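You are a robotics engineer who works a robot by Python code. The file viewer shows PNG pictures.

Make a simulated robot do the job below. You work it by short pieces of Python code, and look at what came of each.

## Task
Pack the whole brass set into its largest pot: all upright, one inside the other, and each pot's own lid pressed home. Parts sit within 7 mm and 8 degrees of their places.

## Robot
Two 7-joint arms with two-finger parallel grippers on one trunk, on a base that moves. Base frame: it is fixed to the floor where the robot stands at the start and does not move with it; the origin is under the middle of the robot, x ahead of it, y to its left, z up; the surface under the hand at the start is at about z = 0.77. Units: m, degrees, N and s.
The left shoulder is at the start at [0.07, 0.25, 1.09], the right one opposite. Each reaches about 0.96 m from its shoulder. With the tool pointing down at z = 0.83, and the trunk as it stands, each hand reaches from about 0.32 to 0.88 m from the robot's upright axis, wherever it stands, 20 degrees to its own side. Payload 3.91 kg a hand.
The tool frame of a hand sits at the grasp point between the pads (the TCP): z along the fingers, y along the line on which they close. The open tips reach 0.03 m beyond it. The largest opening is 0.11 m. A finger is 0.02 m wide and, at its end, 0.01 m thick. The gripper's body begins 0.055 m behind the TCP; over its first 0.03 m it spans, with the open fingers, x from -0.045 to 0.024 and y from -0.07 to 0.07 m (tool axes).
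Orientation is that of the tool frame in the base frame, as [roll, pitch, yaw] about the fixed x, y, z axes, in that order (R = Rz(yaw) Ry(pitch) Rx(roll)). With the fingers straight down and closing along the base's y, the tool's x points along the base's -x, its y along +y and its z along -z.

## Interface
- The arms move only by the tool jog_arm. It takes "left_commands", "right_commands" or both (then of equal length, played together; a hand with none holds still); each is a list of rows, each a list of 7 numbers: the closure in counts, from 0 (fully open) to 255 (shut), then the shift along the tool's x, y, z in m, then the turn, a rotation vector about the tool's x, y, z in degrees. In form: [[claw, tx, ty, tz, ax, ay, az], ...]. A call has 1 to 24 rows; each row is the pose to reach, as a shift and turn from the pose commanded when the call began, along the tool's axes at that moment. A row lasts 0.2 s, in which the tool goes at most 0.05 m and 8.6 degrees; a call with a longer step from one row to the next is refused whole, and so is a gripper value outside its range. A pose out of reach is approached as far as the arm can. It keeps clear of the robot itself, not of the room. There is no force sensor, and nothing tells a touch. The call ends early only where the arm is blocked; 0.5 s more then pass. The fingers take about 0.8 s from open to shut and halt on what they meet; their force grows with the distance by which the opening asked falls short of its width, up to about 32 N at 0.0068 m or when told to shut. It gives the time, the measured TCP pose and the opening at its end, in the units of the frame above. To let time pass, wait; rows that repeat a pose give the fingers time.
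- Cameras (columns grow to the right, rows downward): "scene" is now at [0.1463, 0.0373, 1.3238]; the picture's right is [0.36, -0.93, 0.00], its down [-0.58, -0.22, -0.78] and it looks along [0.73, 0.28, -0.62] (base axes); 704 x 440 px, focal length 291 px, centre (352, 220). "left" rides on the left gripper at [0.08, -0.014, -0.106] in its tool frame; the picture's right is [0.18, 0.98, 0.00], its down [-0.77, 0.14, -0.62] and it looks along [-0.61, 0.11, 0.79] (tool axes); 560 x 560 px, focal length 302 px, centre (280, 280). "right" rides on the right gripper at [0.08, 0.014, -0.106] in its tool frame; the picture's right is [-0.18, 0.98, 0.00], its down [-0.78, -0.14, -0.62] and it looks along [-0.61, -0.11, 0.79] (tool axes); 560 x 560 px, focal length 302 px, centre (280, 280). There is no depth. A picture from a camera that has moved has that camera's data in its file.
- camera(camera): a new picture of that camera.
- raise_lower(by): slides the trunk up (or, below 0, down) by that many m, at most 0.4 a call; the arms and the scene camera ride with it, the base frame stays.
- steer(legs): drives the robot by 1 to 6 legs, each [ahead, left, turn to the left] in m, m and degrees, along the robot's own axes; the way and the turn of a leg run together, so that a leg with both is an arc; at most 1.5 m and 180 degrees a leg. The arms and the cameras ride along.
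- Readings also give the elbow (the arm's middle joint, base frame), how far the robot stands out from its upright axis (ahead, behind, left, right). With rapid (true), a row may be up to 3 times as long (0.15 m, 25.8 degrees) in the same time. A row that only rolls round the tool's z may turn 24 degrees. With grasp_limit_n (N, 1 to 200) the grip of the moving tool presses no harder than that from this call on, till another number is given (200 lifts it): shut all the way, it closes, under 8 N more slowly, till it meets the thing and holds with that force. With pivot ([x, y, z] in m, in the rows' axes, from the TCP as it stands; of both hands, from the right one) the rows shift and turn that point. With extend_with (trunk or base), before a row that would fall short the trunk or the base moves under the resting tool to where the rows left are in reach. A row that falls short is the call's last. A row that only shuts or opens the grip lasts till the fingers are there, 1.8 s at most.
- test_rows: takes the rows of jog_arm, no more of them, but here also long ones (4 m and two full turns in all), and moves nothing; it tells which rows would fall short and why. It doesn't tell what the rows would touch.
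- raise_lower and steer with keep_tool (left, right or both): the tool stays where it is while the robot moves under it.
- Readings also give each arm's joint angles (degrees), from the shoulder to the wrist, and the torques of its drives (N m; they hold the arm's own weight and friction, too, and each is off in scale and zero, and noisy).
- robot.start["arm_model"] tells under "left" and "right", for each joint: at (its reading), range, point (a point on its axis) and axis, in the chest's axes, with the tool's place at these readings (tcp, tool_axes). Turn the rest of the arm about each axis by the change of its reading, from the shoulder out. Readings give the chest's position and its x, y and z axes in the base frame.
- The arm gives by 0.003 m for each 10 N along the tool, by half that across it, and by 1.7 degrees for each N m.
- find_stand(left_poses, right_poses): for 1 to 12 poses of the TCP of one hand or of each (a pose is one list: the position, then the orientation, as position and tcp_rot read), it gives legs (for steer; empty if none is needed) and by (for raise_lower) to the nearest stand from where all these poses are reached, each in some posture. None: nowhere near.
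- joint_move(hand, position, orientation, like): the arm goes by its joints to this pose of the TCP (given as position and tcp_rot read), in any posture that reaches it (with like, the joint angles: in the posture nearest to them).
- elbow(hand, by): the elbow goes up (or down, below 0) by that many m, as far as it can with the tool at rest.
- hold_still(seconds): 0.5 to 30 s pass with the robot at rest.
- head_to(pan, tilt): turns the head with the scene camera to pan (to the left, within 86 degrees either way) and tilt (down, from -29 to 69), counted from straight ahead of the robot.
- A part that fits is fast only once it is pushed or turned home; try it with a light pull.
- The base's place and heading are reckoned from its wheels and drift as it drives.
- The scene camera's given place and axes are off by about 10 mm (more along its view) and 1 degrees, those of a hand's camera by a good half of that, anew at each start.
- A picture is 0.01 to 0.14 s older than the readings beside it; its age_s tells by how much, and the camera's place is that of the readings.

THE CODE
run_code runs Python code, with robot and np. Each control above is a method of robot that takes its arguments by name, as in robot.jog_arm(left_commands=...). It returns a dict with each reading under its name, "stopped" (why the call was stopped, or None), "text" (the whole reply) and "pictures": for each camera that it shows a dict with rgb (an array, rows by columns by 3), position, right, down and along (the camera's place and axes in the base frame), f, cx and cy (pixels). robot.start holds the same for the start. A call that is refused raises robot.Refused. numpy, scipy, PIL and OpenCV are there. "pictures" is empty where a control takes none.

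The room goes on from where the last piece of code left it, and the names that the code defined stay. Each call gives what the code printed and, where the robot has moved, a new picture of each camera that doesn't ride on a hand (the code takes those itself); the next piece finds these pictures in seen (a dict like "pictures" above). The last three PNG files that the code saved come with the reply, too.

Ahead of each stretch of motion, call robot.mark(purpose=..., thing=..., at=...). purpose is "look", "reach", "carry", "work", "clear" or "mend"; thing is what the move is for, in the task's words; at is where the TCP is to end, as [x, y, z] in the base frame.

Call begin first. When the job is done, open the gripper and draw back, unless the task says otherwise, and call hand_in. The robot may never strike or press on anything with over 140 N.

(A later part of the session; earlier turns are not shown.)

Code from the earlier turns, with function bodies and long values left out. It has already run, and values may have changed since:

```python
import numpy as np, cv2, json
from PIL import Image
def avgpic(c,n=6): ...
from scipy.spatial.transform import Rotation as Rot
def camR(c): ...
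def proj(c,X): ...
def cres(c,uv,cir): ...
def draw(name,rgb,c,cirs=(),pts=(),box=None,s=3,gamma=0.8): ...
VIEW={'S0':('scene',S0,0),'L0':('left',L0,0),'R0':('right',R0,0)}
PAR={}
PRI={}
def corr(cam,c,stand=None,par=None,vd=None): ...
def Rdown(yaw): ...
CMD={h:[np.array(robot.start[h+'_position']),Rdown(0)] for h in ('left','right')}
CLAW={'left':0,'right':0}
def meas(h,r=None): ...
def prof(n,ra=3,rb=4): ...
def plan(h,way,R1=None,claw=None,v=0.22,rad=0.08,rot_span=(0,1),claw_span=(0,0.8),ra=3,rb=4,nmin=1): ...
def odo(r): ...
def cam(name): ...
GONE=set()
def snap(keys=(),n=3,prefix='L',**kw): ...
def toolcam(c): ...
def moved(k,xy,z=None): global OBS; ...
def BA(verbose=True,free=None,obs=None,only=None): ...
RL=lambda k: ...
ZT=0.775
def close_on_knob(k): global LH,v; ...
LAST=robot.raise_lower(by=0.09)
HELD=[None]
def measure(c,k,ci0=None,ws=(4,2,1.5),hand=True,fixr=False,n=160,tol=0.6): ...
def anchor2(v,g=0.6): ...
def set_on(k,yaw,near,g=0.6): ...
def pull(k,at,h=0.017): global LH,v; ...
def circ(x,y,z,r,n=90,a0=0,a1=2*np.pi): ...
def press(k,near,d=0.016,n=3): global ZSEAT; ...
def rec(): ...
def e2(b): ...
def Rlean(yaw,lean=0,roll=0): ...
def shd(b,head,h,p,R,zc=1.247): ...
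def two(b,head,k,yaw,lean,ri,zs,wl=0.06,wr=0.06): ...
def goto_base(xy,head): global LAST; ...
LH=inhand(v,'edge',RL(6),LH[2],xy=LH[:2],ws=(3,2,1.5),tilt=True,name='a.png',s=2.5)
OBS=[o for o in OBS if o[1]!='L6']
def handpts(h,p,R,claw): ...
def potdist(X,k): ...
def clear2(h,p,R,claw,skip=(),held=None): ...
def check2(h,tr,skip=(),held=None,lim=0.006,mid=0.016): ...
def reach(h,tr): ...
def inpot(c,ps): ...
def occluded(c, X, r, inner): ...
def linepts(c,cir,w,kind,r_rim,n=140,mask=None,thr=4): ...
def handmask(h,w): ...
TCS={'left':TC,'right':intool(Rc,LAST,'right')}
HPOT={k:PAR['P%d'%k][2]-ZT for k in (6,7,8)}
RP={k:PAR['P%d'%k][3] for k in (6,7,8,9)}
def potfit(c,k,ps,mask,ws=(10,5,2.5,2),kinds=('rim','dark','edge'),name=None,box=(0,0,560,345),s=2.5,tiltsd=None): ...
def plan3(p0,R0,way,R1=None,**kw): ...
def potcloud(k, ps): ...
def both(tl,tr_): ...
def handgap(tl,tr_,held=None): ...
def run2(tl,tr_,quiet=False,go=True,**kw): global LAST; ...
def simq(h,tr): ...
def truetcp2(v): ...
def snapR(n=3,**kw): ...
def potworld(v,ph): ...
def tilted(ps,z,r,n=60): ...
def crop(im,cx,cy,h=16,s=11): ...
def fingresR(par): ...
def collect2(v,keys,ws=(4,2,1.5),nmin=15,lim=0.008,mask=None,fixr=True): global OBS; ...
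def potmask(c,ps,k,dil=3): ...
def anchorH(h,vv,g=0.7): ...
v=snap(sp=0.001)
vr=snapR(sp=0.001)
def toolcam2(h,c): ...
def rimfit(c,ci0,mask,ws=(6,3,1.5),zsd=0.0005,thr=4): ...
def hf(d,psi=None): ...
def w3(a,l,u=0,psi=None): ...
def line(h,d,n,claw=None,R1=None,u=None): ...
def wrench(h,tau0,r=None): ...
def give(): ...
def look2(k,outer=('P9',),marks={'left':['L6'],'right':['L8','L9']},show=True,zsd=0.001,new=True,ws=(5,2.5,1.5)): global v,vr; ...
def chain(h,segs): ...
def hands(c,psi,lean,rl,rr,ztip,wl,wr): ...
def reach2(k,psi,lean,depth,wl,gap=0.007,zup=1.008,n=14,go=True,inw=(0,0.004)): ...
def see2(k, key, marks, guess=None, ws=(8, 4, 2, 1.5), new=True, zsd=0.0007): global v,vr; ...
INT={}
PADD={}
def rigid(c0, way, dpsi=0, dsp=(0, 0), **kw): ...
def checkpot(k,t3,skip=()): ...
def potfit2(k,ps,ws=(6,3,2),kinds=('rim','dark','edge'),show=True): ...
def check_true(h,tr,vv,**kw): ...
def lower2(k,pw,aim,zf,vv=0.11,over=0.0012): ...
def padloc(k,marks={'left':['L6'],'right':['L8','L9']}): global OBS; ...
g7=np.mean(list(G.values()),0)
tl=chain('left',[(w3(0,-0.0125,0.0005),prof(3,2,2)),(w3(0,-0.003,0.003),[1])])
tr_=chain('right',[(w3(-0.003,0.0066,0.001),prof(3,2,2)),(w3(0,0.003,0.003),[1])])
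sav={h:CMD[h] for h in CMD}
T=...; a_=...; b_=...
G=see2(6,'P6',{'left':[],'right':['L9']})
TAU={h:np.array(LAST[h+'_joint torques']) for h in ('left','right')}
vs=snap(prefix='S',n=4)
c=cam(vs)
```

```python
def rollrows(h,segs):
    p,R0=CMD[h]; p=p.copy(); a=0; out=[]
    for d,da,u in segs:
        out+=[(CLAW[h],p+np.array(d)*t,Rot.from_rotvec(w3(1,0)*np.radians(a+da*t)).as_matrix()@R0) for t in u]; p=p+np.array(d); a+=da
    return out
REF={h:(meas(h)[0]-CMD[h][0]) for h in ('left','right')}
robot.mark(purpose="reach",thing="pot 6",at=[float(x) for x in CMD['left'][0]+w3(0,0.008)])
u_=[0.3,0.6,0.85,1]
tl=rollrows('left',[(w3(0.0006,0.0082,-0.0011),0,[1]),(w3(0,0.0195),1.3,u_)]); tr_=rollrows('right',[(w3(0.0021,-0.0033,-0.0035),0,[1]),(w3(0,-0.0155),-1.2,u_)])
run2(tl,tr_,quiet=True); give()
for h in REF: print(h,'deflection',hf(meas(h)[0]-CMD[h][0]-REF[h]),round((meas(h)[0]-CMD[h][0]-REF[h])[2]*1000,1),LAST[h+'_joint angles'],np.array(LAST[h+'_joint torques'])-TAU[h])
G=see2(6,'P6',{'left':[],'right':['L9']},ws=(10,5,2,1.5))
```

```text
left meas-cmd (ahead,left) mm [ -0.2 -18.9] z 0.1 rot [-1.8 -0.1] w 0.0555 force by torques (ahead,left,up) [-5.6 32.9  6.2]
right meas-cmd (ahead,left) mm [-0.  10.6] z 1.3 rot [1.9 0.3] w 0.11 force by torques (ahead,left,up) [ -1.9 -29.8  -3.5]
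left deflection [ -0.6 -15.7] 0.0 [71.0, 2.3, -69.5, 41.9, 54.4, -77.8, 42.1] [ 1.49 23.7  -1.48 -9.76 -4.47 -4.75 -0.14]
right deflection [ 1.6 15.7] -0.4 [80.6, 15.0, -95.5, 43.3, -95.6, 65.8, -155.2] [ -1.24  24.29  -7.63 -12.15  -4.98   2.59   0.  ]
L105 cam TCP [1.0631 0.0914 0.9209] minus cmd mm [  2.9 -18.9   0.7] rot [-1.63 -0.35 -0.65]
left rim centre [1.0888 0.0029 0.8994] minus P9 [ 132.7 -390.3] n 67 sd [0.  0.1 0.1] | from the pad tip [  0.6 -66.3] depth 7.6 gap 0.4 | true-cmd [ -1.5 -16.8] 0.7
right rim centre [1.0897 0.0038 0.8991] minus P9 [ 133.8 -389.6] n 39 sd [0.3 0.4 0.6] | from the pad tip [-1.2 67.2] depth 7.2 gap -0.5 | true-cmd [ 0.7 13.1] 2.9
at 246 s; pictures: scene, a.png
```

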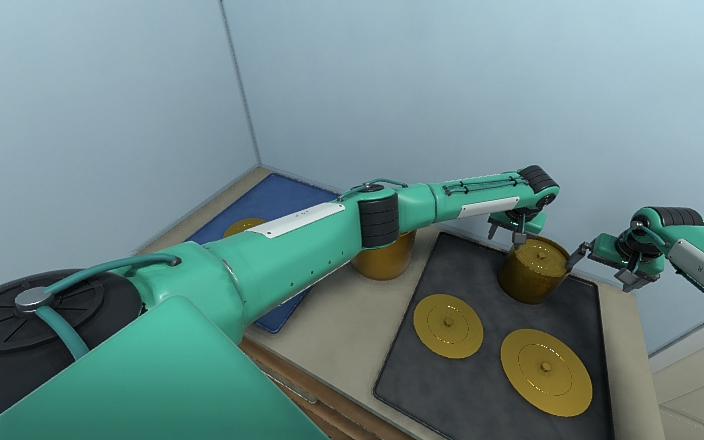

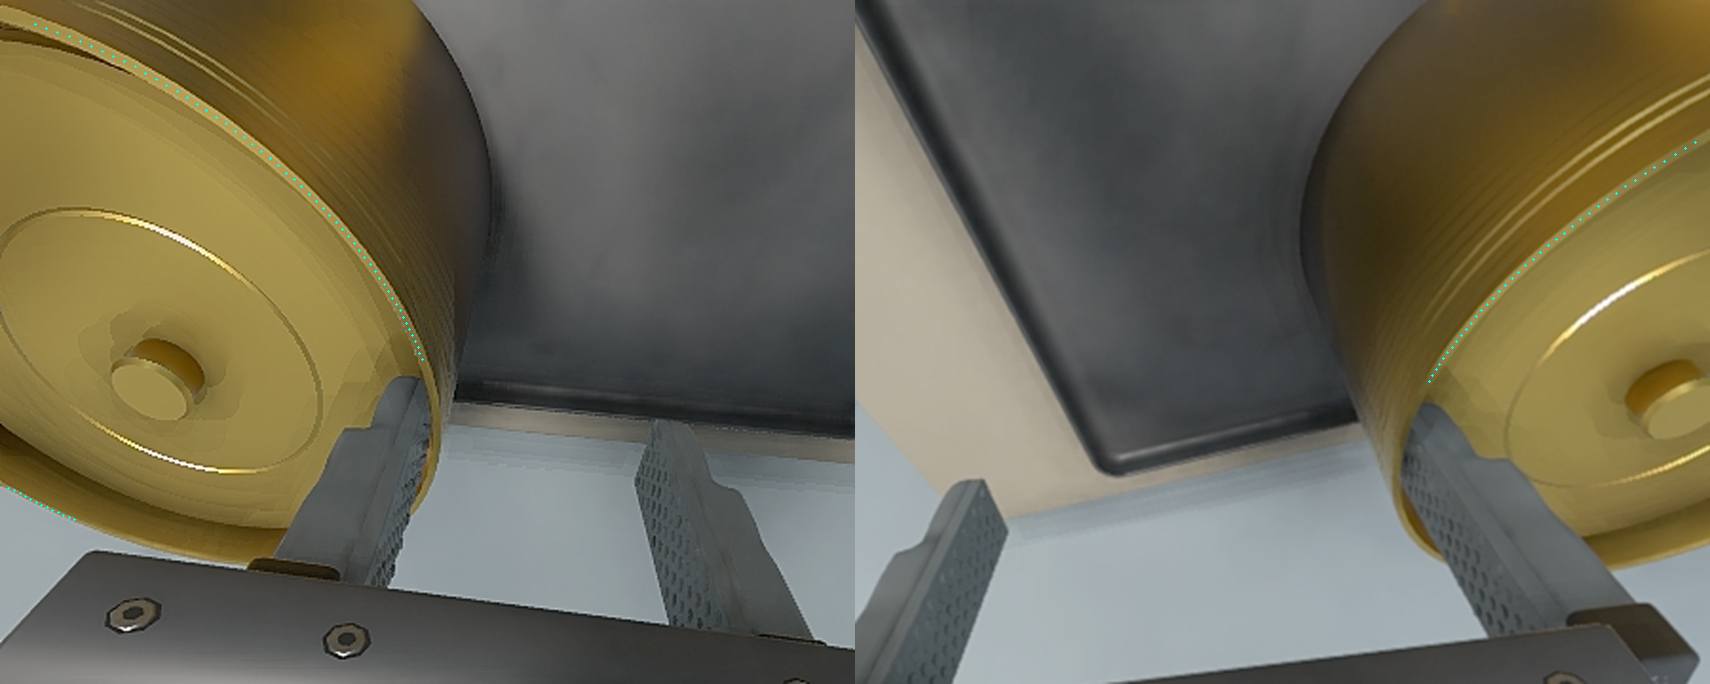

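```python
TAU1={h:np.array(LAST[h+'_joint torques']) for h in ('left','right')}; P1_={h:PADD[h].copy() for h in PADD}
robot.mark(purpose="carry",thing="pot 6 with the pack inside",at=[float(x) for x in np.r_[PAR['P9'][:2]+0.094*e2(102),0.925]])
u_=[0.15,0.35,0.65,1]
run2(chain('left',[(w3(0,0,0.018),u_)]),chain('right',[(w3(0,0,0.018),u_)]),quiet=True); give()
for h in TAU1: print(h,'load change',wrench(h,TAU1[h])[0])
GH={h:INT[h].copy() for h in INT}; GONE.add('P6')
G=see2(6,None,{'left':[],'right':['L9']},guess=GH,ws=(5,2.5,1.5))
print({h:np.round((PADD[h]-P1_[h])*1000,1) for h in PADD})
pw=potfit2(6,np.r_[np.mean(list(G.values()),0),0,0],kinds=('rim','edge'),show=False)
vs=snap(prefix='S',n=4); c=cam(vs); draw('c.png',c['rgb'],c,[(*PAR['P6'][:2],ZT,RP[6]+.001)],box=(480,195,620,315),s=7,gamma=0.65);
```

```text
left meas-cmd (ahead,left) mm [ -2.3 -18.8] z -3.2 rot [-1.5  0.1] w 0.0551 force by torques (ahead,left,up) [-2.2 31.4 12.6]
right meas-cmd (ahead,left) mm [-1.3 12.5] z -2.5 rot [1.3 0.6] w 0.11 force by torques (ahead,left,up) [  1.3 -31.    4.9]
left load change [ 2.4 -1.5  7. ]
right load change [ 2.5 -0.9  8.7]
L107 cam TCP [1.062  0.0921 0.9342] minus cmd mm [  1.8 -18.3  -4. ] rot [-1.33 -0.01 -0.88]
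left rim centre [1.0876 0.0032 0.9114] minus P9 [ 131.6 -389.7] n 67 sd [0.  0.1 0.1] | from the pad tip [  0.7 -66.9] depth 6.5 gap -0.2 | true-cmd [ -2.5 -15.9] -4.0
right rim centre [1.0896 0.0056 0.9088] minus P9 [ 134.1 -387.8] n 39 sd [0.3 0.4 0.6] | from the pad tip [ 0.  67.5] depth 6.5 gap -0.8 | true-cmd [ 0.1 14.9] -4.0
{'left': array([ 0.1, -0.6, -1.1]), 'right': array([ 1.2,  0.3, -0.7])}
pot 6 rim centre minus P9 [ 131.2 -389. ] z 0.9123 bottom [ 130.7 -388.3] tilt [0.25 0.32] {'lrim': (66, 0.01), 'ledge': (21, 0.26), 'rrim': (38, 0.02), 'redge': (43, 0.14)}
at 248 s; pictures: scene, a.png, c.png
```

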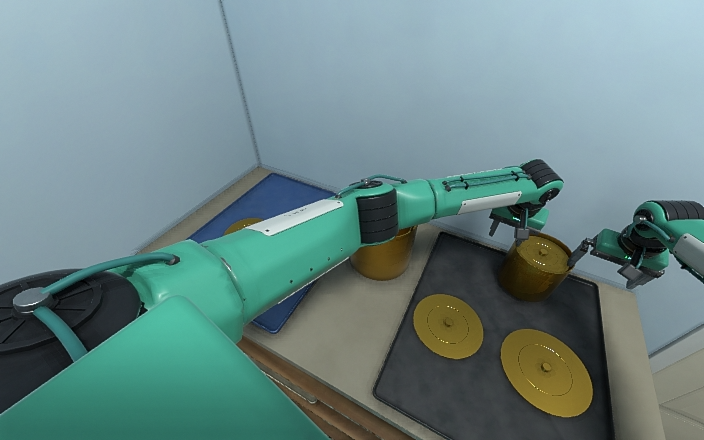

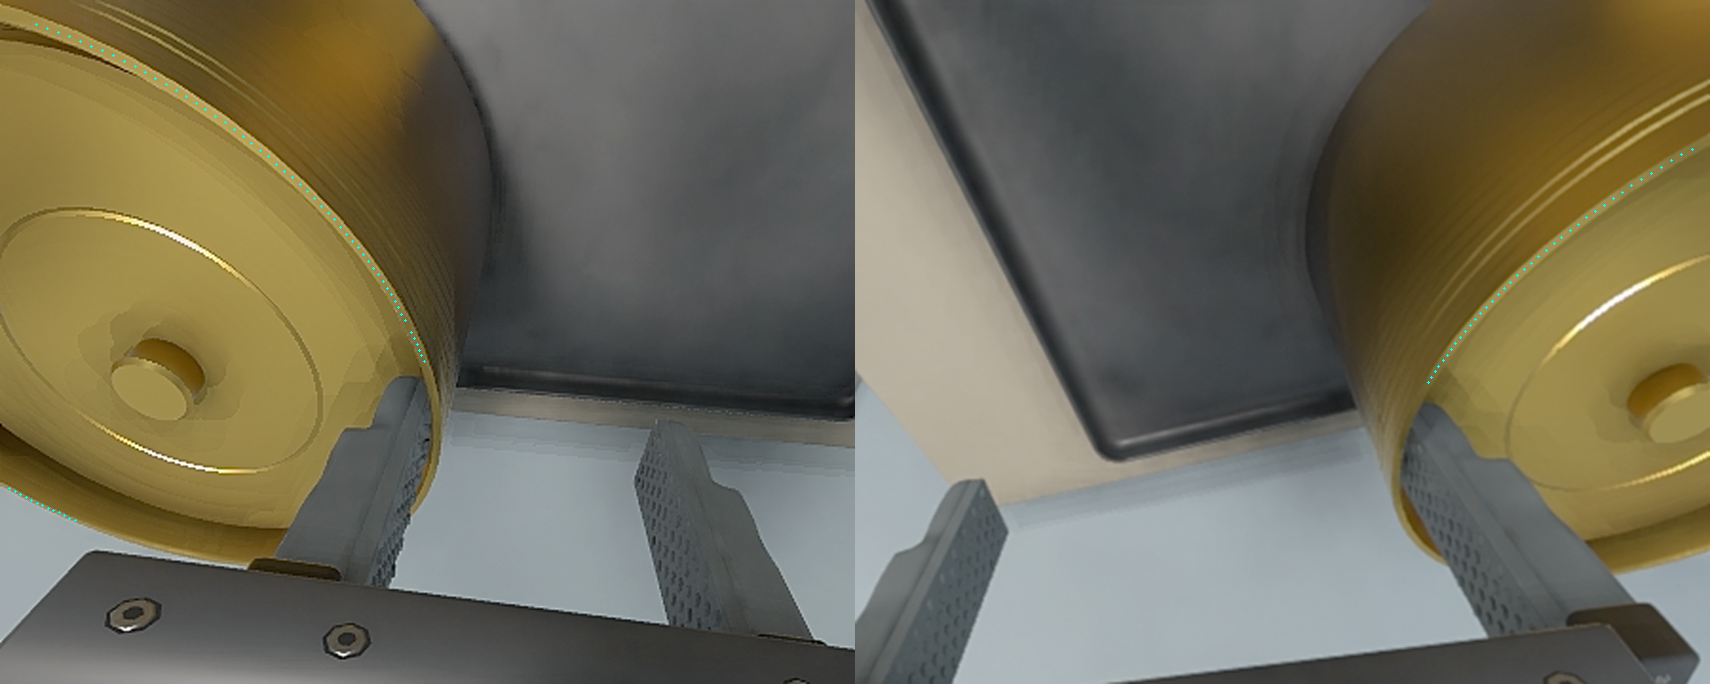

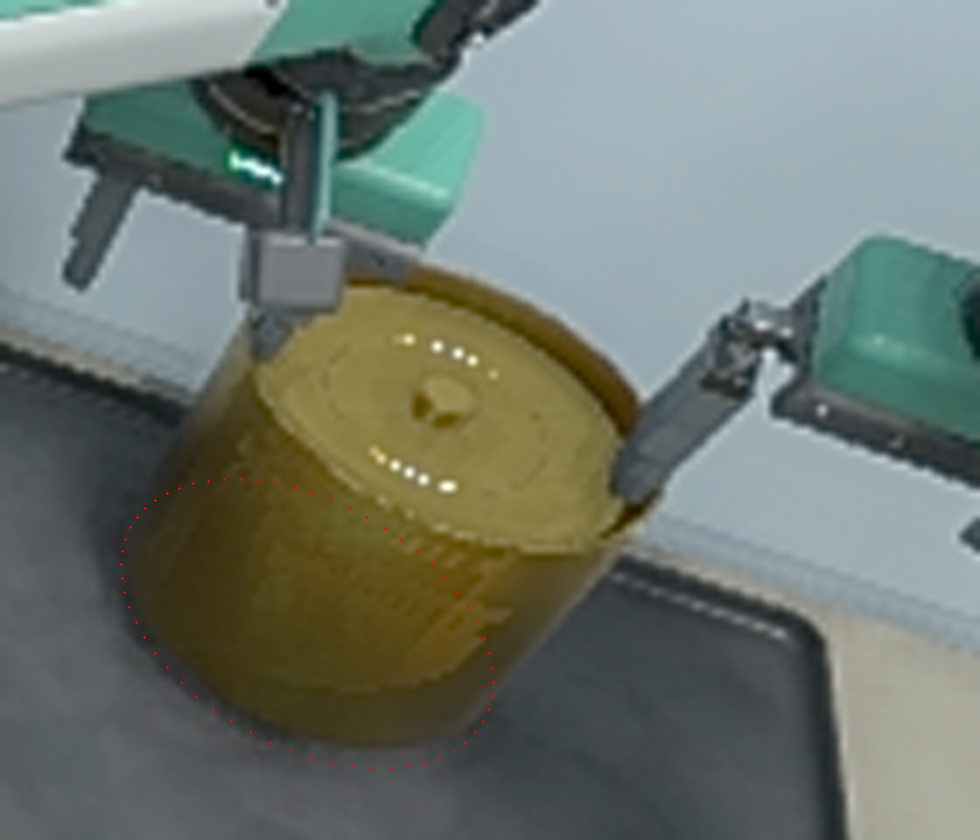

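```python
print('lift ended at',LAST['t'])
def padrim(h,c,w):
    # rim height at the pad, in the hand's own axes, from the arc next to the finger
    t=corr(h,TCS[h]); o=dict(t); Rm=Rlean(0,13)
    for k in ('position','right','down','along'): o[k]=Rm@t[k]
    o['rgb']=c['rgb']; ci,uv,sd=rimfit(o,np.r_[Rm@INT[h],RP[6]],handmask(h,w),zsd=0.002,ws=(3,1.5)); return o,ci,uv
r_=robot.camera(camera='left'); print('now',r_.get('t'))
for h,names in (('left',['L105',v]),('right',['R106',vr])):
    ims=[VIEW[n][1] for n in names]+[avgpic(h,4)]
    o,ci,uv=padrim(h,ims[1],LAST[h+'_width'])
    for n,c in zip(names+['now'],ims):
        o2,ci2,uv2=padrim(h,c,LAST[h+'_width']); e=cres(o,uv2,ci); near=np.argsort(np.linalg.norm(uv2-proj(o,Rlean(0,13)@np.array([0,(-1 if h=='left' else 1)*LAST[h+'_width']/2,0.025])),axis=1))[:12]
        print(h,n,np.round(ci2[:3]*1000,2),len(uv2),'px shift next to the pad',e[near].mean().round(2),'all',e.mean().round(2))
```

```text
lift ended at 247.5
now None
left L105 [  8.12 -94.5  -22.53] 68 px shift next to the pad -0.33 all -0.27
left L107 [  7.99 -94.33 -22.35] 67 px shift next to the pad -0.1 all -0.01
left now [  7.99 -94.33 -22.35] 67 px shift next to the pad -0.1 all -0.01
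right R106 [  6.15 122.79 -22.82] 39 px shift next to the pad 0.32 all 0.95
right R108 [  7.37 122.76 -23.27] 40 px shift next to the pad -0.02 all 0.0
right now [  7.3  122.69 -23.15] 40 px shift next to the pad -0.01 all 0.01
at 248 s; pictures: none, as the robot has not moved
```

```python
cen=pw[:3].copy(); zh=PAR['P9'][2]+HPOT[6]+0.021; aim=PAR['P9'][:2]+0.5*(PAR['P7'][:2]-PAR['P9'][:2]); dirv=(cen[:2]-aim)/np.linalg.norm(cen[:2]-aim)
tl,tr_,t3=rigid(cen,[np.r_[aim+0.215*dirv,zh+0.004],np.r_[aim,zh]],dsp=(0.001,0.0),rad=[0.07],v=0.15,ra=5,rb=6)
assert checkpot(6,t3)>0.016 and len(tl)<=24
check2('left',tl); check2('right',tr_); handgap(tl,tr_); simq('left',tl); simq('right',tr_); run2(tl,tr_,go=False)
run2(tl,tr_); give()
GH={h:INT[h].copy() for h in INT}; P1_={h:PADD[h].copy() for h in PADD}
G=see2(6,None,{'left':['L6','P9','P8'],'right':['L8','L9','P9','P8']},guess=GH,ws=(5,2.5,1.5))
print({h:np.round((PADD[h]-P1_[h])*1000,1) for h in PADD})
```

```text
pot clearance (0.0214, 'P9') row 19 of 22
left least clearance (0.0961, 'finger', 'P9') at row 8 of 22 ; in transit (0.0961, 'finger', 'P9')
right least clearance (0.1202, 'back', 'wall') at row 1 of 22 ; in transit (0.1266, 'back', 'wall')
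least gap between the hands 0.109 at row 1
left [ 75.  24. -65.  71.  60. -94.  45.] 0.0 [0.65 0.39 1.16]
left [  75.   45.  -58.   88.   68. -101.   40.] 0.0 [0.56 0.51 1.19]
left [ 71.  60. -55.  93.  72. -98.  32.] 0.0 [0.48 0.57 1.19]
right [  91.   13.  -96.   59.  -96.   77. -138.] 0.0 [ 0.77 -0.31  1.26]
right [  97.   -1.  -93.   60.  -94.   84. -124.] 0.0 [ 0.76 -0.22  1.3 ]
right [  97.  -14.  -93.   52.  -94.   85. -119.] 0.0 [ 0.73 -0.13  1.3 ]
22 rows: every row is in reach
left t 252.7 pos [0.8564 0.4475 1.1164] err mm [  5.9 -16.4  -3.4] rot err [-2.12 -0.02 -1.47] w 0.0566 stopped None
   q [70.8, 58.7, -55.8, 94.1, 74.1, -97.0, 33.3] tau [24.83, 28.41, 12.54, -10.34, -7.19, -4.24, 0.05] elbow [0.4757, 0.5648, 1.1949] chest z 1.257
right t 252.7 pos [0.898  0.2365 1.1155] err mm [-5.4 13.9 -1.9] rot err [1.4  0.61 0.26] w 0.1101 stopped None
   q [96.5, -13.9, -92.5, 53.1, -93.7, 84.1, -117.9] tau [31.59, 25.41, -0.56, -11.64, -3.88, 6.87, -0.08] elbow [0.7284, -0.1286, 1.2972] chest z 1.257
left meas-cmd (ahead,left) mm [  2.3 -17.3] z -3.4 rot [-2.1  0.4] w 0.0566 force by torques (ahead,left,up) [-4.3 52.   5.8]
right meas-cmd (ahead,left) mm [-2.4 14.7] z -1.9 rot [1.5 0.3] w 0.1101 force by torques (ahead,left,up) [  2.5 -41.    0.8]
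L110 cam TCP [0.8555 0.4476 1.115 ] minus cmd mm [  4.9 -16.3  -4.8] rot [-1.95  0.1  -1.66]
L110 L6 [ 1.7 -0.2] 126 0.11 
L110 P9 [ 1.  -0.6] 46 0.09 
L110 P8 [ 1.  -0.6] 40 0.19 
left rim centre [0.8785 0.3574 1.0917] minus P9 [0.8 0.2] n 70 sd [0.1 0.1 0.1] | from the pad tip [  0.2 -67.2] depth 5.8 gap -0.5 | true-cmd [ -0.7 -14.1] -5.0
R111 L8 [ 1.6 -1. ] 79 0.17 
R111 L9 [ 1.7 -0.9] 50 0.09 
R111 P9 [ 0.8 -0.1] 57 0.1 
R111 P8 [-1.  -2.6] 29 0.31 
right rim centre [0.8807 0.361  1.0927] minus P9 [3.6 3.3] n 39 sd [0.3 0.2 0.4] | from the pad tip [ 2.7 67.6] depth 5.7 gap -0.9 | true-cmd [-2.1 17.3] -1.4
{'left': array([-0.5, -0.3, -0.7]), 'right': array([ 2.7,  0.1, -0.7])}
at 253 s; pictures: scene, a.png
```

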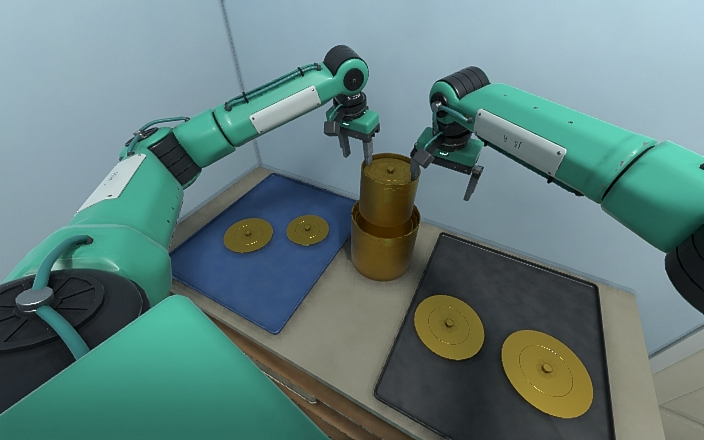

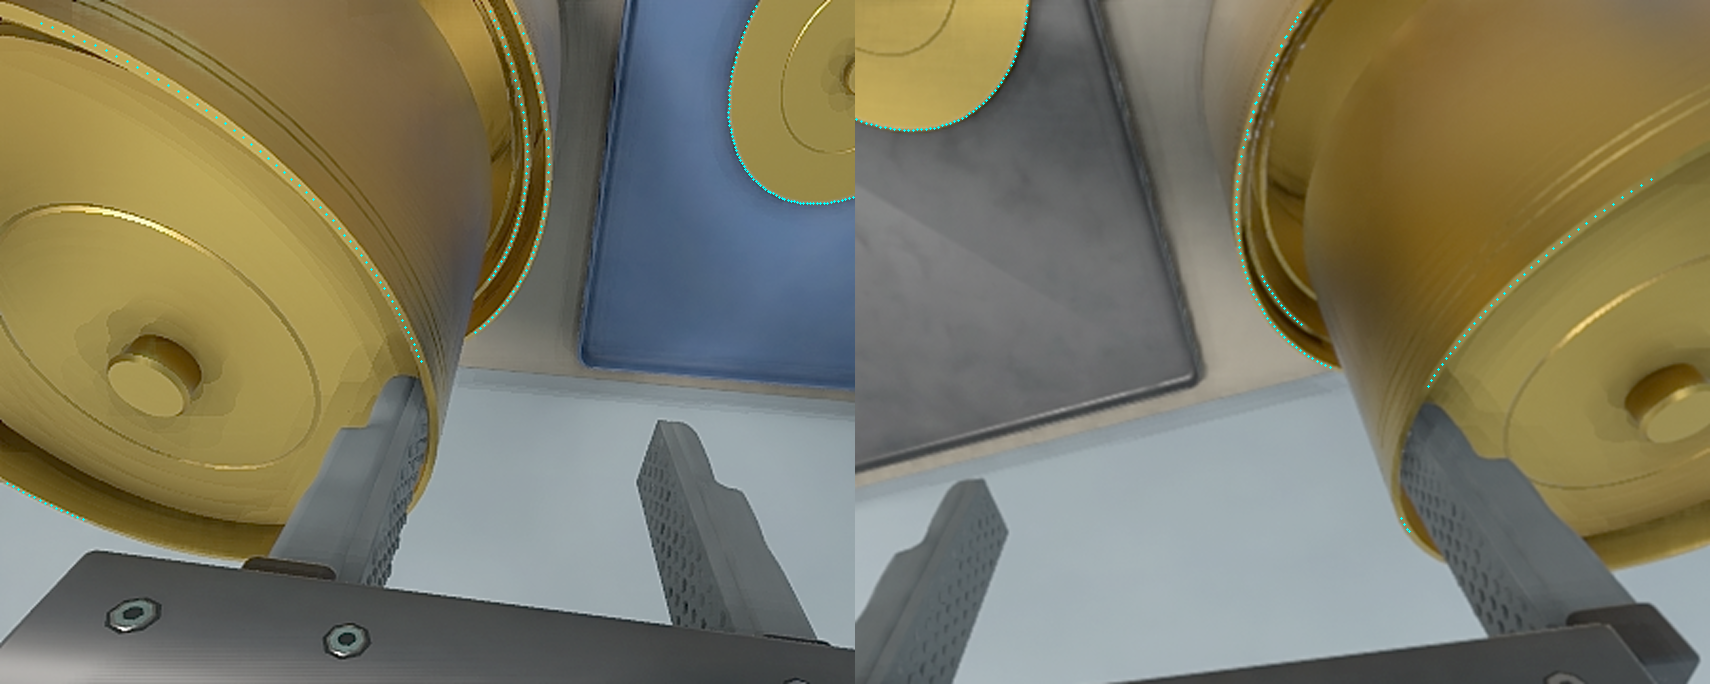

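```python
OBS=[o for o in OBS if not(o[0]==vr and o[1]=='P8')]; BA(free=['v_'+vr],obs=[o for o in OBS if o[0]==vr],verbose=False)
pw=potfit2(6,np.r_[G['left'],0,0],kinds=('rim','edge'),show=False)
U7={}; ims=[]
for h,vv,bx in (('left',v,(220,0,320,190)),('right',vr,(290,0,390,200))):
    c=cam(vv); m=handmask(h,LAST[h+'_width'])|potmask(c,pw,6); pts=[]
    for key in ('P8','P7'):
        ci,uv,sd=rimfit(c,PAR[key],m,ws=(2,1.2),zsd=0.0002,thr=3); print(h,key,hf(ci-PAR['P9']),len(uv),np.round(sd*1000,1),'model',hf(PAR[key]-PAR['P9'])); pts.append(uv)
    U7[h]=uv; ims.append(draw(None,c['rgb'],c,[],[p for p in pts if len(p)]+[o[2] for o in OBS if o[0]==vv and o[1]=='P9'],box=(bx[0],0,bx[2],200),s=6,gamma=0.65))
Image.fromarray(np.hstack(ims)).save('a.png')
vs=snap(prefix='S',n=4); collect2(vs,['L6','L7','L8','L9'],ws=(2,1.5)); BA(free=['v_'+vs],obs=[o for o in OBS if o[0]==vs],verbose=False); c=cam(vs)
draw('c.png',c['rgb'],c,[PAR['P9']],[proj(c,np.r_[tilted(pw,0,RP[6]),tilted(pw,-HPOT[6],RP[6]+.001)])],box=(335,135,440,260),s=8,gamma=0.65);
```

```text
pot 6 rim centre minus P9 [-0.6  1.2] z 1.0938 bottom [-2.8  1.7] tilt [0.01 1.06] {'lrim': (67, 0.0), 'ledge': (31, -0.09), 'rrim': (32, 0.0), 'redge': (30, -0.24)}
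left P8 [ 0.5 -1.6] 60 [0.1 0.  0.2] model [ 0.5 -1.7]
left P7 [ 1.2 -0.6] 37 [0.2 0.1 0.2] model [-0.7 -1.2]
right P8 [ 1.7 -1.4] 74 [0.1 0.1 0.2] model [ 0.5 -1.7]
right P7 [-1.1 -0.2] 51 [0.2 0.1 0.2] model [-0.7 -1.2]
S112 L6 [0.2 0.4] 192 0.19 
S112 L7 [0.3 0.5] 200 0.16 
S112 L8 [-0.   0.3] 200 0.18 
S112 L9 [-0.   0.1] 200 0.19
at 253 s; pictures: a.png, c.png
```

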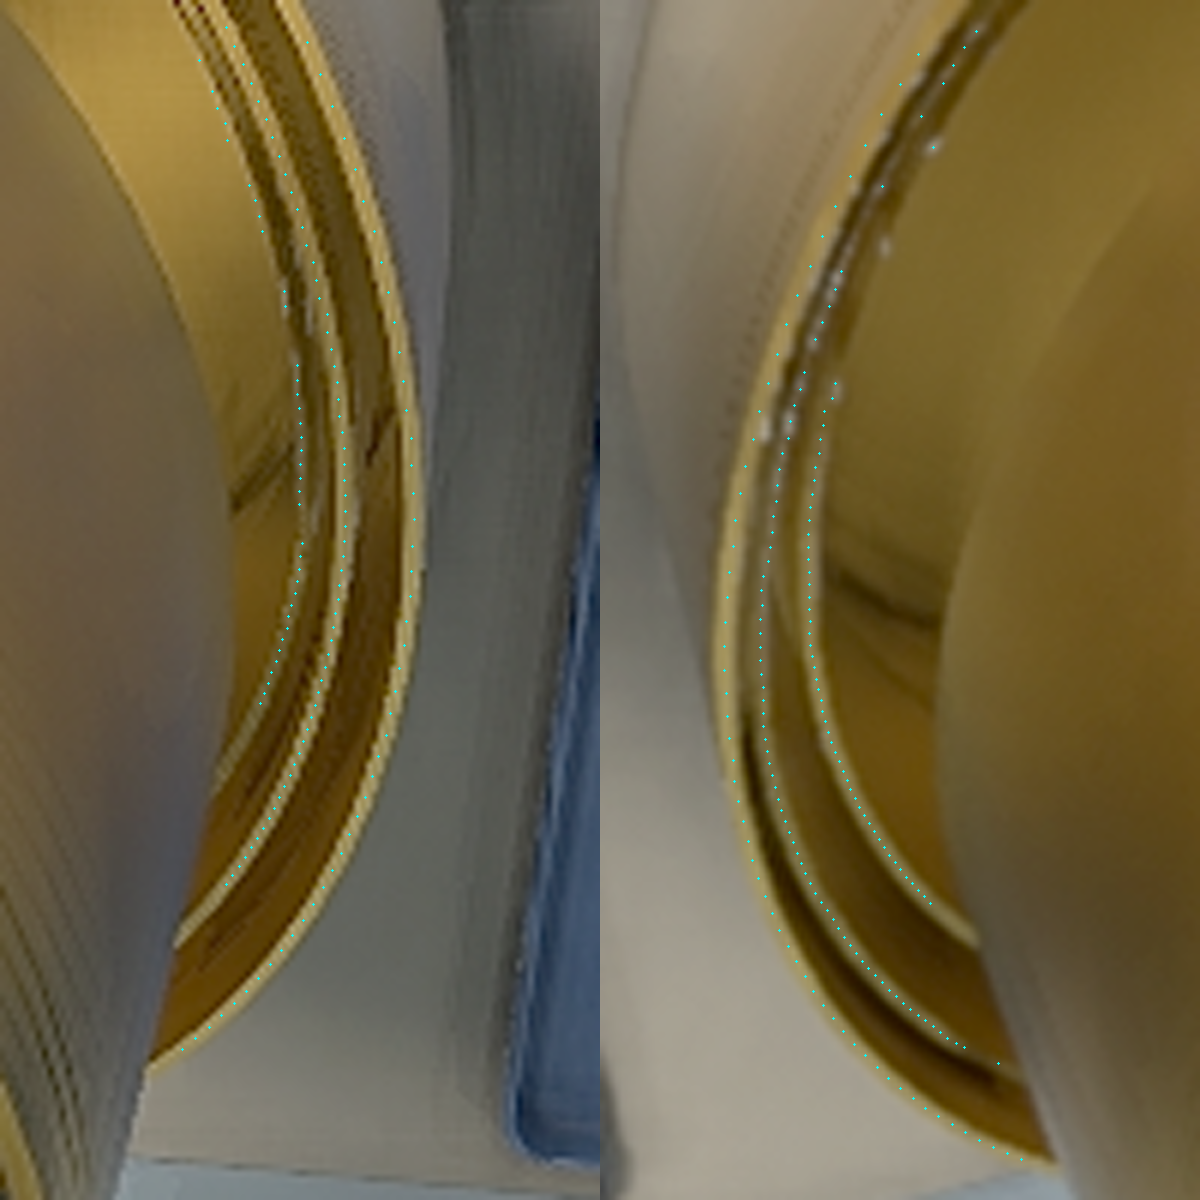

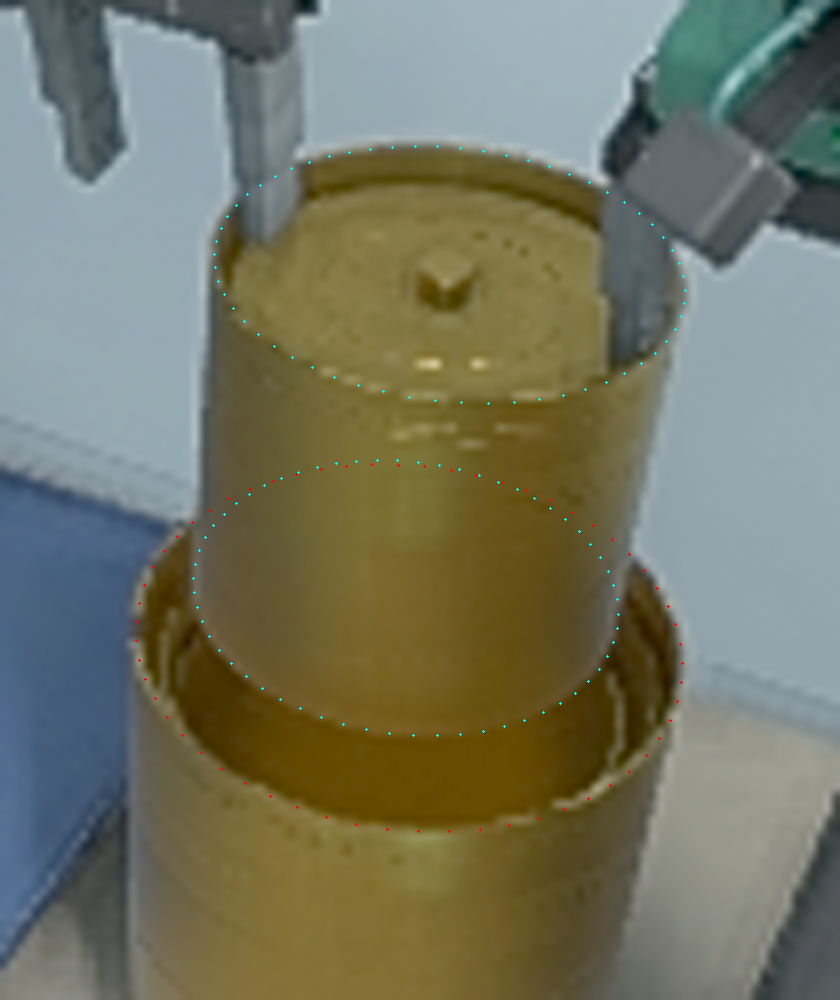

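```python
PAR['P7'][:2]=PAR['P9'][:2]+w3(0.0,-0.0005)[:2]; PAR['P8'][:2]=PAR['P9'][:2]+w3(0.0008,-0.0015)[:2]
for key in ('P7','P8'): PRI[key]=(PAR[key].copy(),np.array([.002,.002,.0007,.0001]))
for h,vv in (('left',v),('right',vr)):
    p,R=truetcp2(vv); INT[h]=R.T@(pw[:3]-p)
TAU2={h:np.array(LAST[h+'_joint torques']) for h in ('left','right')}
tl,tr_=lower2(6,pw,PAR['P9'][:2]+w3(-0.0002,-0.0004)[:2],PAR['P7'][2]-0.015,vv=0.085,over=0.0035)
print(len(tl)); run2(tl,tr_); give()
v=snap(sp=0.001); vr=snapR(sp=0.001); collect2(v,['L6'],ws=(6,3,1.5)); collect2(vr,['L8','L9'],ws=(6,3,1.5))
G=padloc(6)
```

```text
left least clearance (0.003, 'finger', 'P7') at row 14 of 15 ; in transit None
right least clearance (0.0066, 'finger', 'P7') at row 15 of 15 ; in transit None
15
left t 256.3 pos [0.8534 0.4446 0.9276] err mm [  2.6 -17.9   1.8] rot err [-2.2   0.1  -1.38] w 0.0549 stopped None
   q [55.8, 58.3, -62.4, 91.5, 65.9, -76.2, 34.2] tau [19.15, 30.35, 9.95, -10.66, -5.76, -3.83, -0.02] elbow [0.4566, 0.5594, 1.1375] chest z 1.251
right t 256.3 pos [0.8974 0.233  0.9253] err mm [-6.2 11.8  0.9] rot err [1.71 0.71 0.22] w 0.1101 stopped None
   q [82.1, -15.2, -102.2, 50.1, -102.2, 70.4, -115.7] tau [28.31, 22.16, -2.21, -10.56, -3.17, 6.25, -0.13] elbow [0.7257, -0.1188, 1.1958] chest z 1.251
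left meas-cmd (ahead,left) mm [ -1.2 -18. ] z 1.8 rot [-2.1  0.6] w 0.0549 force by torques (ahead,left,up) [-12.2  48.6   3.4]
right meas-cmd (ahead,left) mm [-3.7 12.8] z 0.9 rot [1.8 0.3] w 0.1101 force by torques (ahead,left,up) [ -0.4 -33.   -6. ]
L113 cam TCP [0.8531 0.4449 0.9251] minus cmd mm [  2.3 -17.6  -0.6] rot [-2.1   0.28 -1.39]
L113 L6 [-0.2 -0.2] 101 0.1 
R114 L8 [1.9 0. ] 67 0.27 
left P9 pts 31 raw shift [-0.3 -0.2] res 0.16 -> pot centre minus P9 [-1.8 -1.8] z 0.9042 | true-cmd [ -2.6 -15.4] -1.1
right P9 pts 13 raw shift [2.3 1.5] res 0.09 -> pot centre minus P9 [-1.8 -1.8] z 0.9043 | true-cmd [-4.8 15.1] 0.3
at 256 s; pictures: scene, a.png
```

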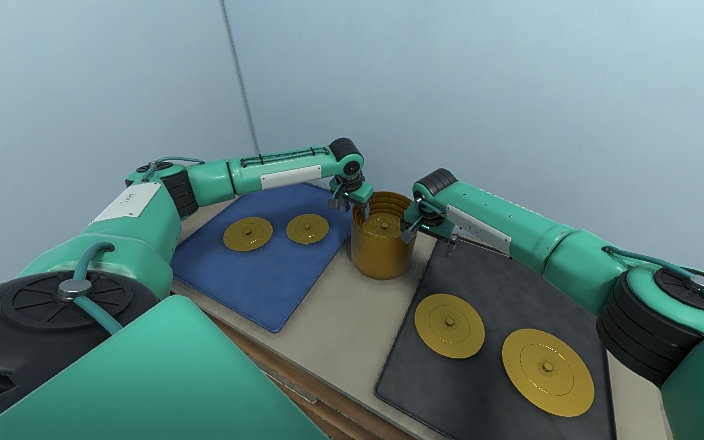

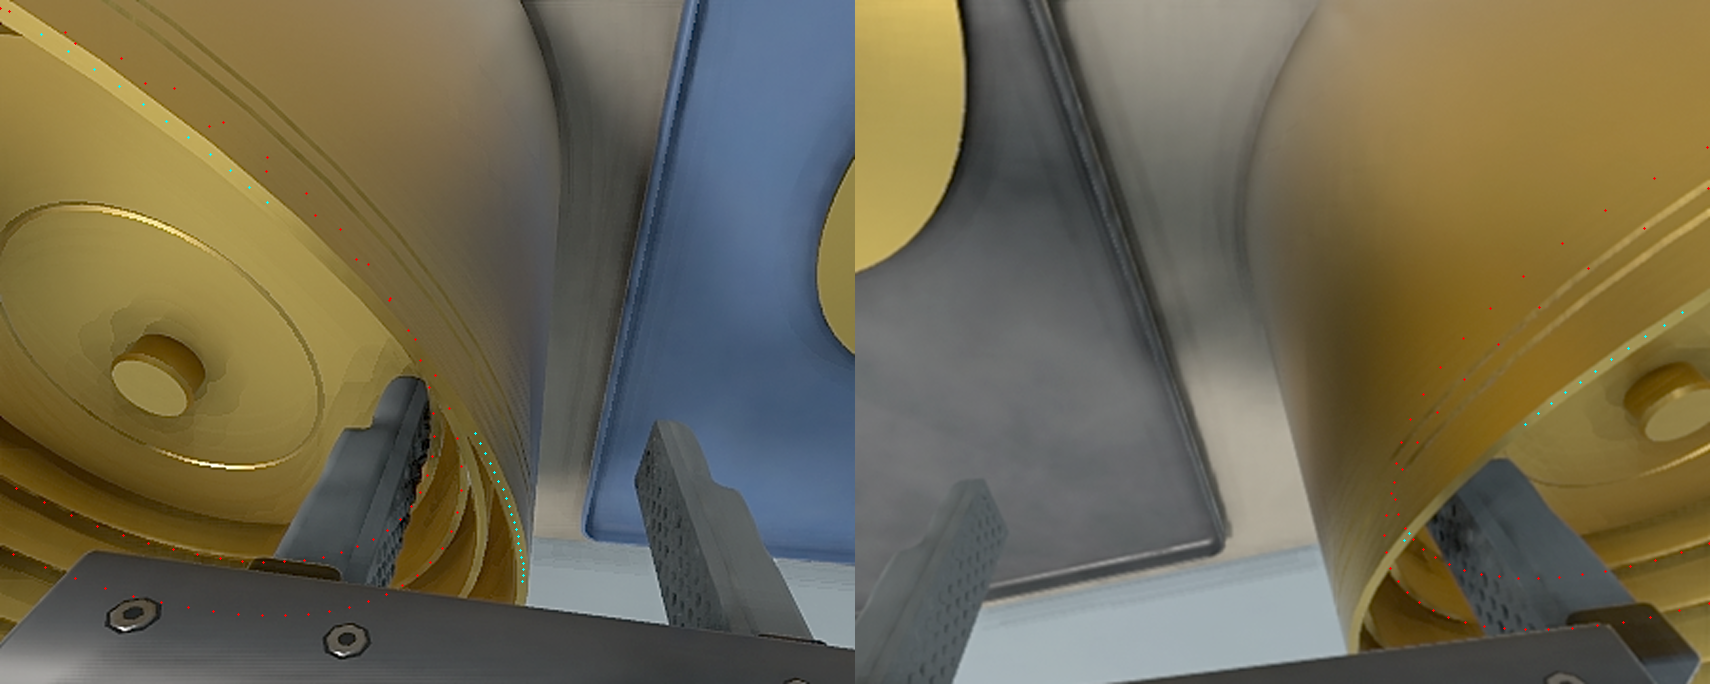

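```python
def ringfit(c,g,mask,r0=None):
    # the engraved ring and the pot's rim give the pack's place
    return rimfit(c,np.r_[g,RP[6]],mask,ws=(2.5,1.5),zsd=0.0003,thr=3)
g6=np.mean(list(G.values()),0); ci,uv,sd=ringfit(cam(v),g6,handmask('left',LAST['left_width'])); print('before',hf(ci-PAR['P9']),len(uv),np.round(sd*1000,1))
robot.mark(purpose="clear",thing="pot 6",at=[float(x) for x in meas('left')[0]])
u_=prof(4,2,2)
tl=rollrows('left',[(w3(-0.003,-0.0172,0),-1.3,u_),(w3(0,-0.003,0.004),0,[1])]); tr_=rollrows('right',[(w3(-0.004,0.0143,0),1.2,u_),(w3(0,0.003,0.004),0,[1])])
run2(tl,tr_,quiet=True); give()
v=snap(sp=0.001); vr=snapR(sp=0.001); collect2(v,['L6'],ws=(6,3,1.5)); collect2(vr,['L8','L9'],ws=(6,3,1.5)); padloc(6)
c=cam(v); pts=[]
for key,g in (('P6',np.r_[g6,RP[6]]),('P7',PAR['P7']),('P8',PAR['P8'])):
    ci,uv,sd=rimfit(c,g,handmask('left',LAST['left_width']),ws=(4,2,1.5),zsd=0.0003,thr=3); print(key,hf(ci-PAR['P9']),len(uv),np.round(sd*1000,1)); pts.append(uv)
draw('a.png',c['rgb'],c,[np.r_[g6,RP[6]]],[p for p in pts if len(p)],box=(0,60,320,340),s=4.5,gamma=0.65);
```

```text
before [-1.8 -1.8] 0 [9000. 9000. 9000.]
left meas-cmd (ahead,left) mm [-0.1 -3.2] z -0.5 rot [-0.1  0.4] w 0.0503 force by torques (ahead,left,up) [-13.4  14.8   3.1]
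right meas-cmd (ahead,left) mm [ 0.6 -3. ] z -0.3 rot [-0.4  0.1] w 0.11 force by torques (ahead,left,up) [ 1.8  5.2 -7.4]
L115 cam TCP [0.8522 0.4403 0.9289] minus cmd mm [ 0.1 -1.8 -0.9] rot [-0.    0.42 -0.21]
L115 L6 [-0.2  0.3] 106 0.12 
R116 L8 [-0.7  1.4] 68 0.19 
left P9 pts 51 raw shift [-0.4  0.4] res 0.27 -> pot centre minus P9 [-1.7 -6.3] z 0.9069 | true-cmd [-1.5 -0.2] -1.1
right P9 pts 16 raw shift [-0.1  1.8] res 0.09 -> pot centre minus P9 [-0.1 -0.1] z 0.9049 | true-cmd [-0.4 -0.1] -0.9
P6 [-1.4 -1.9] 32 [0.1 0.1 0.1]
P7 [4.6 0.3] 47 [0.3 0.1 0.3]
P8 [-2.3 -1.9] 45 [0.2 0.1 0.3]
at 259 s; pictures: scene, a.png
```

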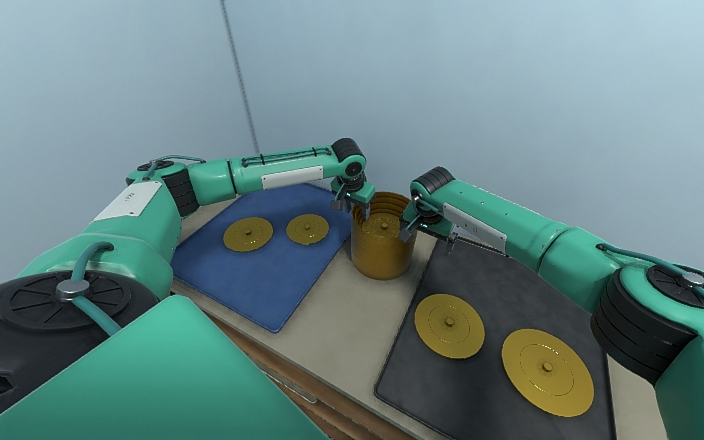

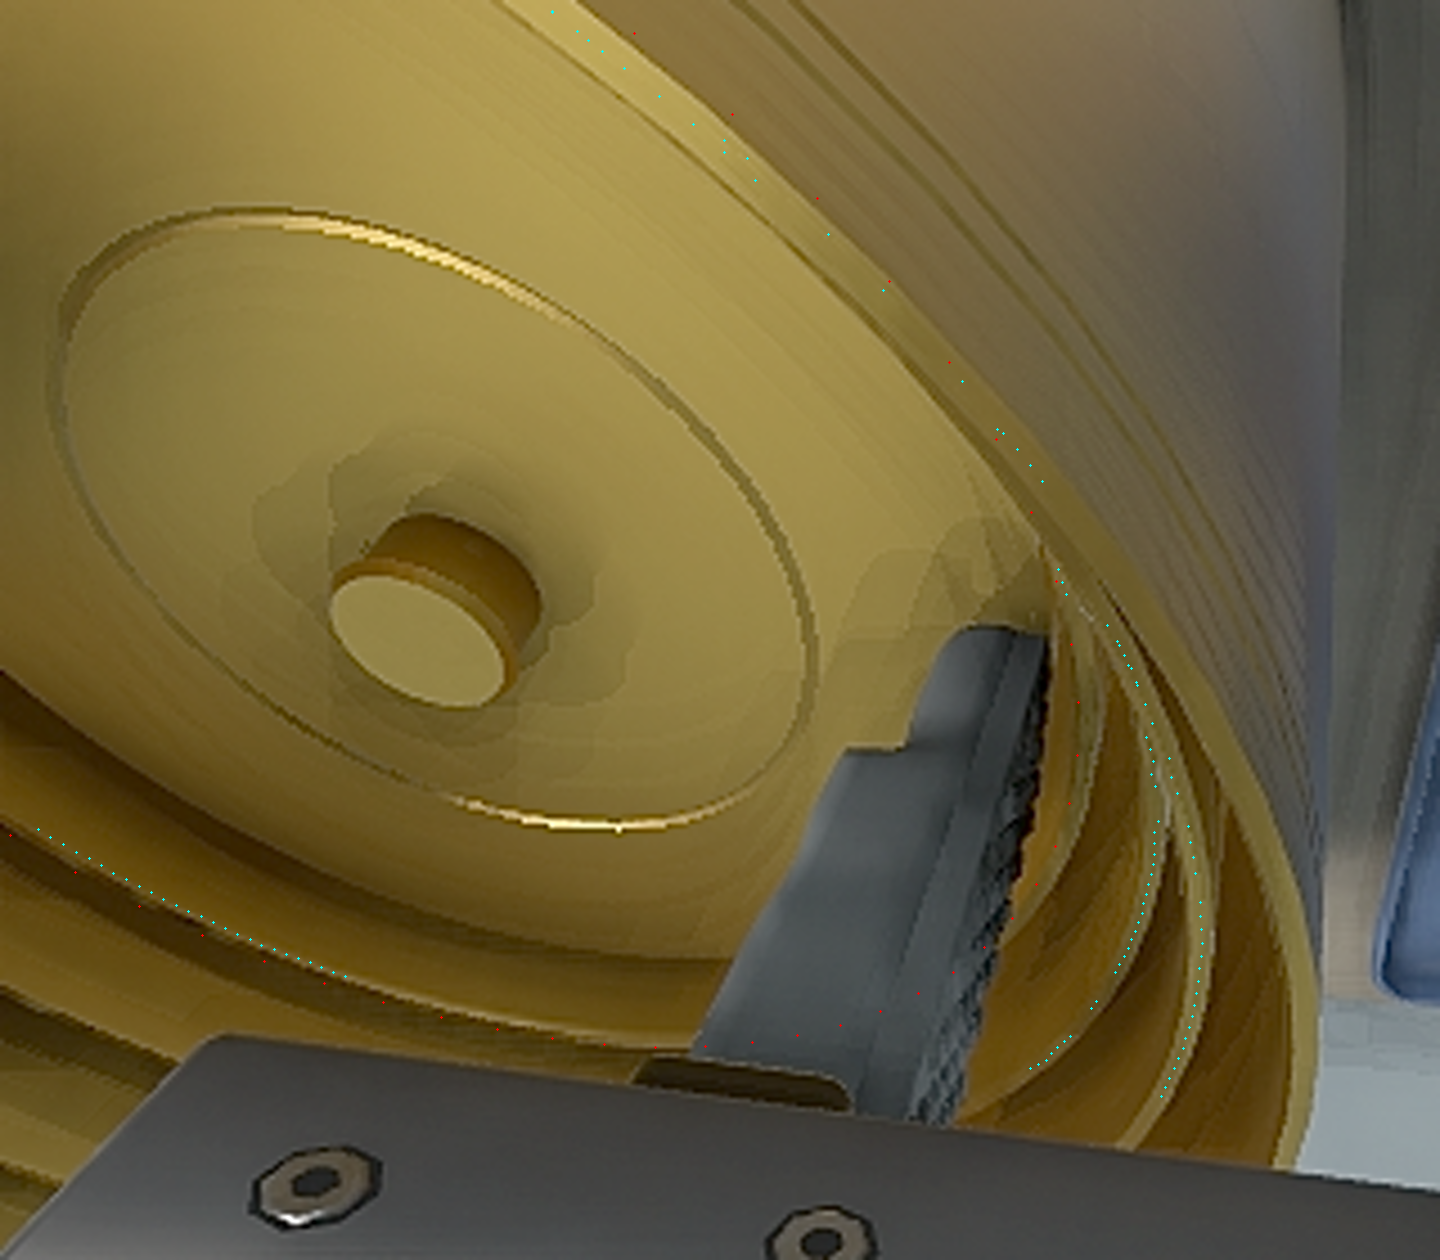

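```python
moved('P6',g6[:2],PAR['P7'][2]-0.015); GONE.discard('P6')
anchorH('left',v,0.7); anchorH('right',vr,0.7)
pl,pr=CMD['left'][0].copy(),CMD['right'][0].copy()
tl=plan('left',[pl+w3(-0.004,-0.004,0.07),np.r_[PAR['P9'][:2]+0.10*e2(105),1.035]],Rdown(22),rad=0.03,v=0.2,ra=2,rb=3,rot_span=(0.45,1))
tr_=plan('right',[pr+w3(-0.004,0.004,0.07),pr+w3(-0.02,-0.03,0.105)],Rlean(8,5),rad=0.03,v=0.2,ra=2,rb=3,rot_span=(0.45,1),nmin=len(tl))
check2('left',tl,lim=0.001,mid=0.01); check2('right',tr_,lim=0.001,mid=0.01); handgap(*both(tl,tr_))
run2(tl,tr_)
v=snap(n=5,sp=0.001); vr=snapR(n=5,sp=0.001)
def nestmask(c,ztop):
    return None
def nestfit(vv,keys,show=None):
    # each rim, leaving out what the outer pots' walls hide
    h=VIEW[vv][0]; c=cam(vv); base=handmask(h,LAST[h+'_width']) if h!='scene' else np.zeros(c['rgb'].shape[:2],bool); out={}
    if h=='left' and HELD[0] is not None:
        m=np.zeros((560,560),np.uint8); cv2.fillPoly(m,[proj(toolcam(c),circ(*LH[:3],RL(HELD[0])+0.0005,200)).round().astype(np.int32)],1); base=base|m.astype(bool)
    vis=np.ones_like(base)
    for key in ('P9','P8','P7','P6'):
        g=PAR[key].copy()
        if key in keys:
            if 'P9' in out: g[:2]+=out['P9'][0][:2]-PAR['P9'][:2]
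            ci,uv,sd=rimfit(c,g,base|~vis,ws=(5,2.5,1.5) if key=='P9' and h!='scene' else (2,1.2) if h!='scene' else (1.2,0.8),zsd=0.0004,thr=3.5); out[key]=(ci,uv); g=ci
            print(vv,key,'minus model mm',np.round((ci-PAR[key])[:3]*1000,1),'n',len(uv),'sd',np.round(sd*1000,1))
        X=circ(*g[:3],g[3]-0.0005,300); X=X[((X-c['position'])@camR(c))[:,2]>0.005]
        m=np.zeros(base.shape,np.uint8); cv2.fillConvexPoly(m,cv2.convexHull(np.clip(proj(c,X),-3000,3000).round().astype(np.int32)),1); vis&=m.astype(bool)
    return out
ims=[]
for vv,mk_ in ((v,['L6']),(vr,['L8','L9'])):
    collect2(vv,mk_+['P9'],ws=(6,3,1.5)); BA(free=['v_'+vv],obs=[o for o in OBS if o[0]==vv],verbose=False)
    o_=nestfit(vv,['P9','P8','P7','P6']); OBS=[o for o in OBS if not(o[0]==vv and o[1] in o_)]+[(vv,k_,o_[k_][1]) for k_ in o_ if len(o_[k_][1])>20]
    c=cam(vv); ims.append(draw(None,c['rgb'],c,[],[o_[k_][1] for k_ in o_ if len(o_[k_][1])],box=(0,0,340,340) if vv==v else (220,0,560,340),s=2.6,gamma=0.65))
Image.fromarray(np.hstack(ims)).save('a.png')
```

```text
left anchor mm [-1.4 -0.5 -1.1] rot [ 0.02  0.46 -0.08]
right anchor mm [-0.4 -0.1 -0.9] rot [-0.67  0.16 -0.11]
left least clearance (0.0019, 'finger', 'P6') at row 1 of 6 ; in transit None
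right least clearance (0.0028, 'finger', 'P6') at row 1 of 6 ; in transit None
least gap between the hands 0.076 at row 2
left t 260.8 pos [0.8548 0.4506 1.0359] err mm [ 2.9 -3.1  0.9] rot err [-0.09 -0.04  0.  ] w 0.0503 stopped None
   q [67.8, 54.2, -59.6, 84.8, 75.7, -100.3, 40.9] tau [22.42, 5.0, 8.97, 2.68, -0.03, 0.07, -0.08] elbow [0.4996, 0.5476, 1.1669] chest z 1.2503
right t 260.8 pos [0.8844 0.201  1.0336] err mm [ 1.9 -2.7  1.1] rot err [-0.11  0.09  0.09] w 0.11 stopped None
   q [90.2, -9.9, -94.8, 57.2, -92.0, 84.0, -113.7] tau [28.07, -0.29, 7.16, -2.61, -0.05, -0.17, 0.08] elbow [0.7415, -0.1522, 1.2504] chest z 1.2503
L117 cam TCP [0.8543 0.4521 1.0369] minus cmd mm [ 2.4 -1.6  1.9] rot [ 0.04  0.09 -0.05]
L117 L6 [-1.7  0.5] 200 0.16 
L117 P9 [-0.8  0.6] 83 0.26 
L117 P9 minus model mm [-0.  -0.   0.1] n 125 sd [0.1 0.  0.1]
L117 P8 minus model mm [-0.  -0.1 -1.9] n 128 sd [0.1 0.  0.1]
L117 P7 minus model mm [-2.   0.1  0.3] n 119 sd [0.  0.  0.1]
L117 P6 minus model mm [-0.1  0.9 -0.1] n 162 sd [0.  0.  0.1]
R118 L8 [ 0.8 -0.2] 128 0.24 
R118 L9 [0.7 0.2] 85 0.12 
R118 P9 [0.2 0.5] 46 0.22 
R118 P9 minus model mm [ 0.2  0.1 -0.2] n 72 sd [0.1 0.1 0.2]
R118 P8 minus model mm [ 0.2  0.3 -1.5] n 32 sd [0.1 0.2 0.2]
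R118 P7 minus model mm [-0.5  0.3 -0.2] n 27 sd [0.1 0.1 0.4]
R118 P6 minus model mm [-0.   1.  -2.1] n 87 sd [0.1 0.1 0.1]
at 261 s; pictures: scene, a.png
```

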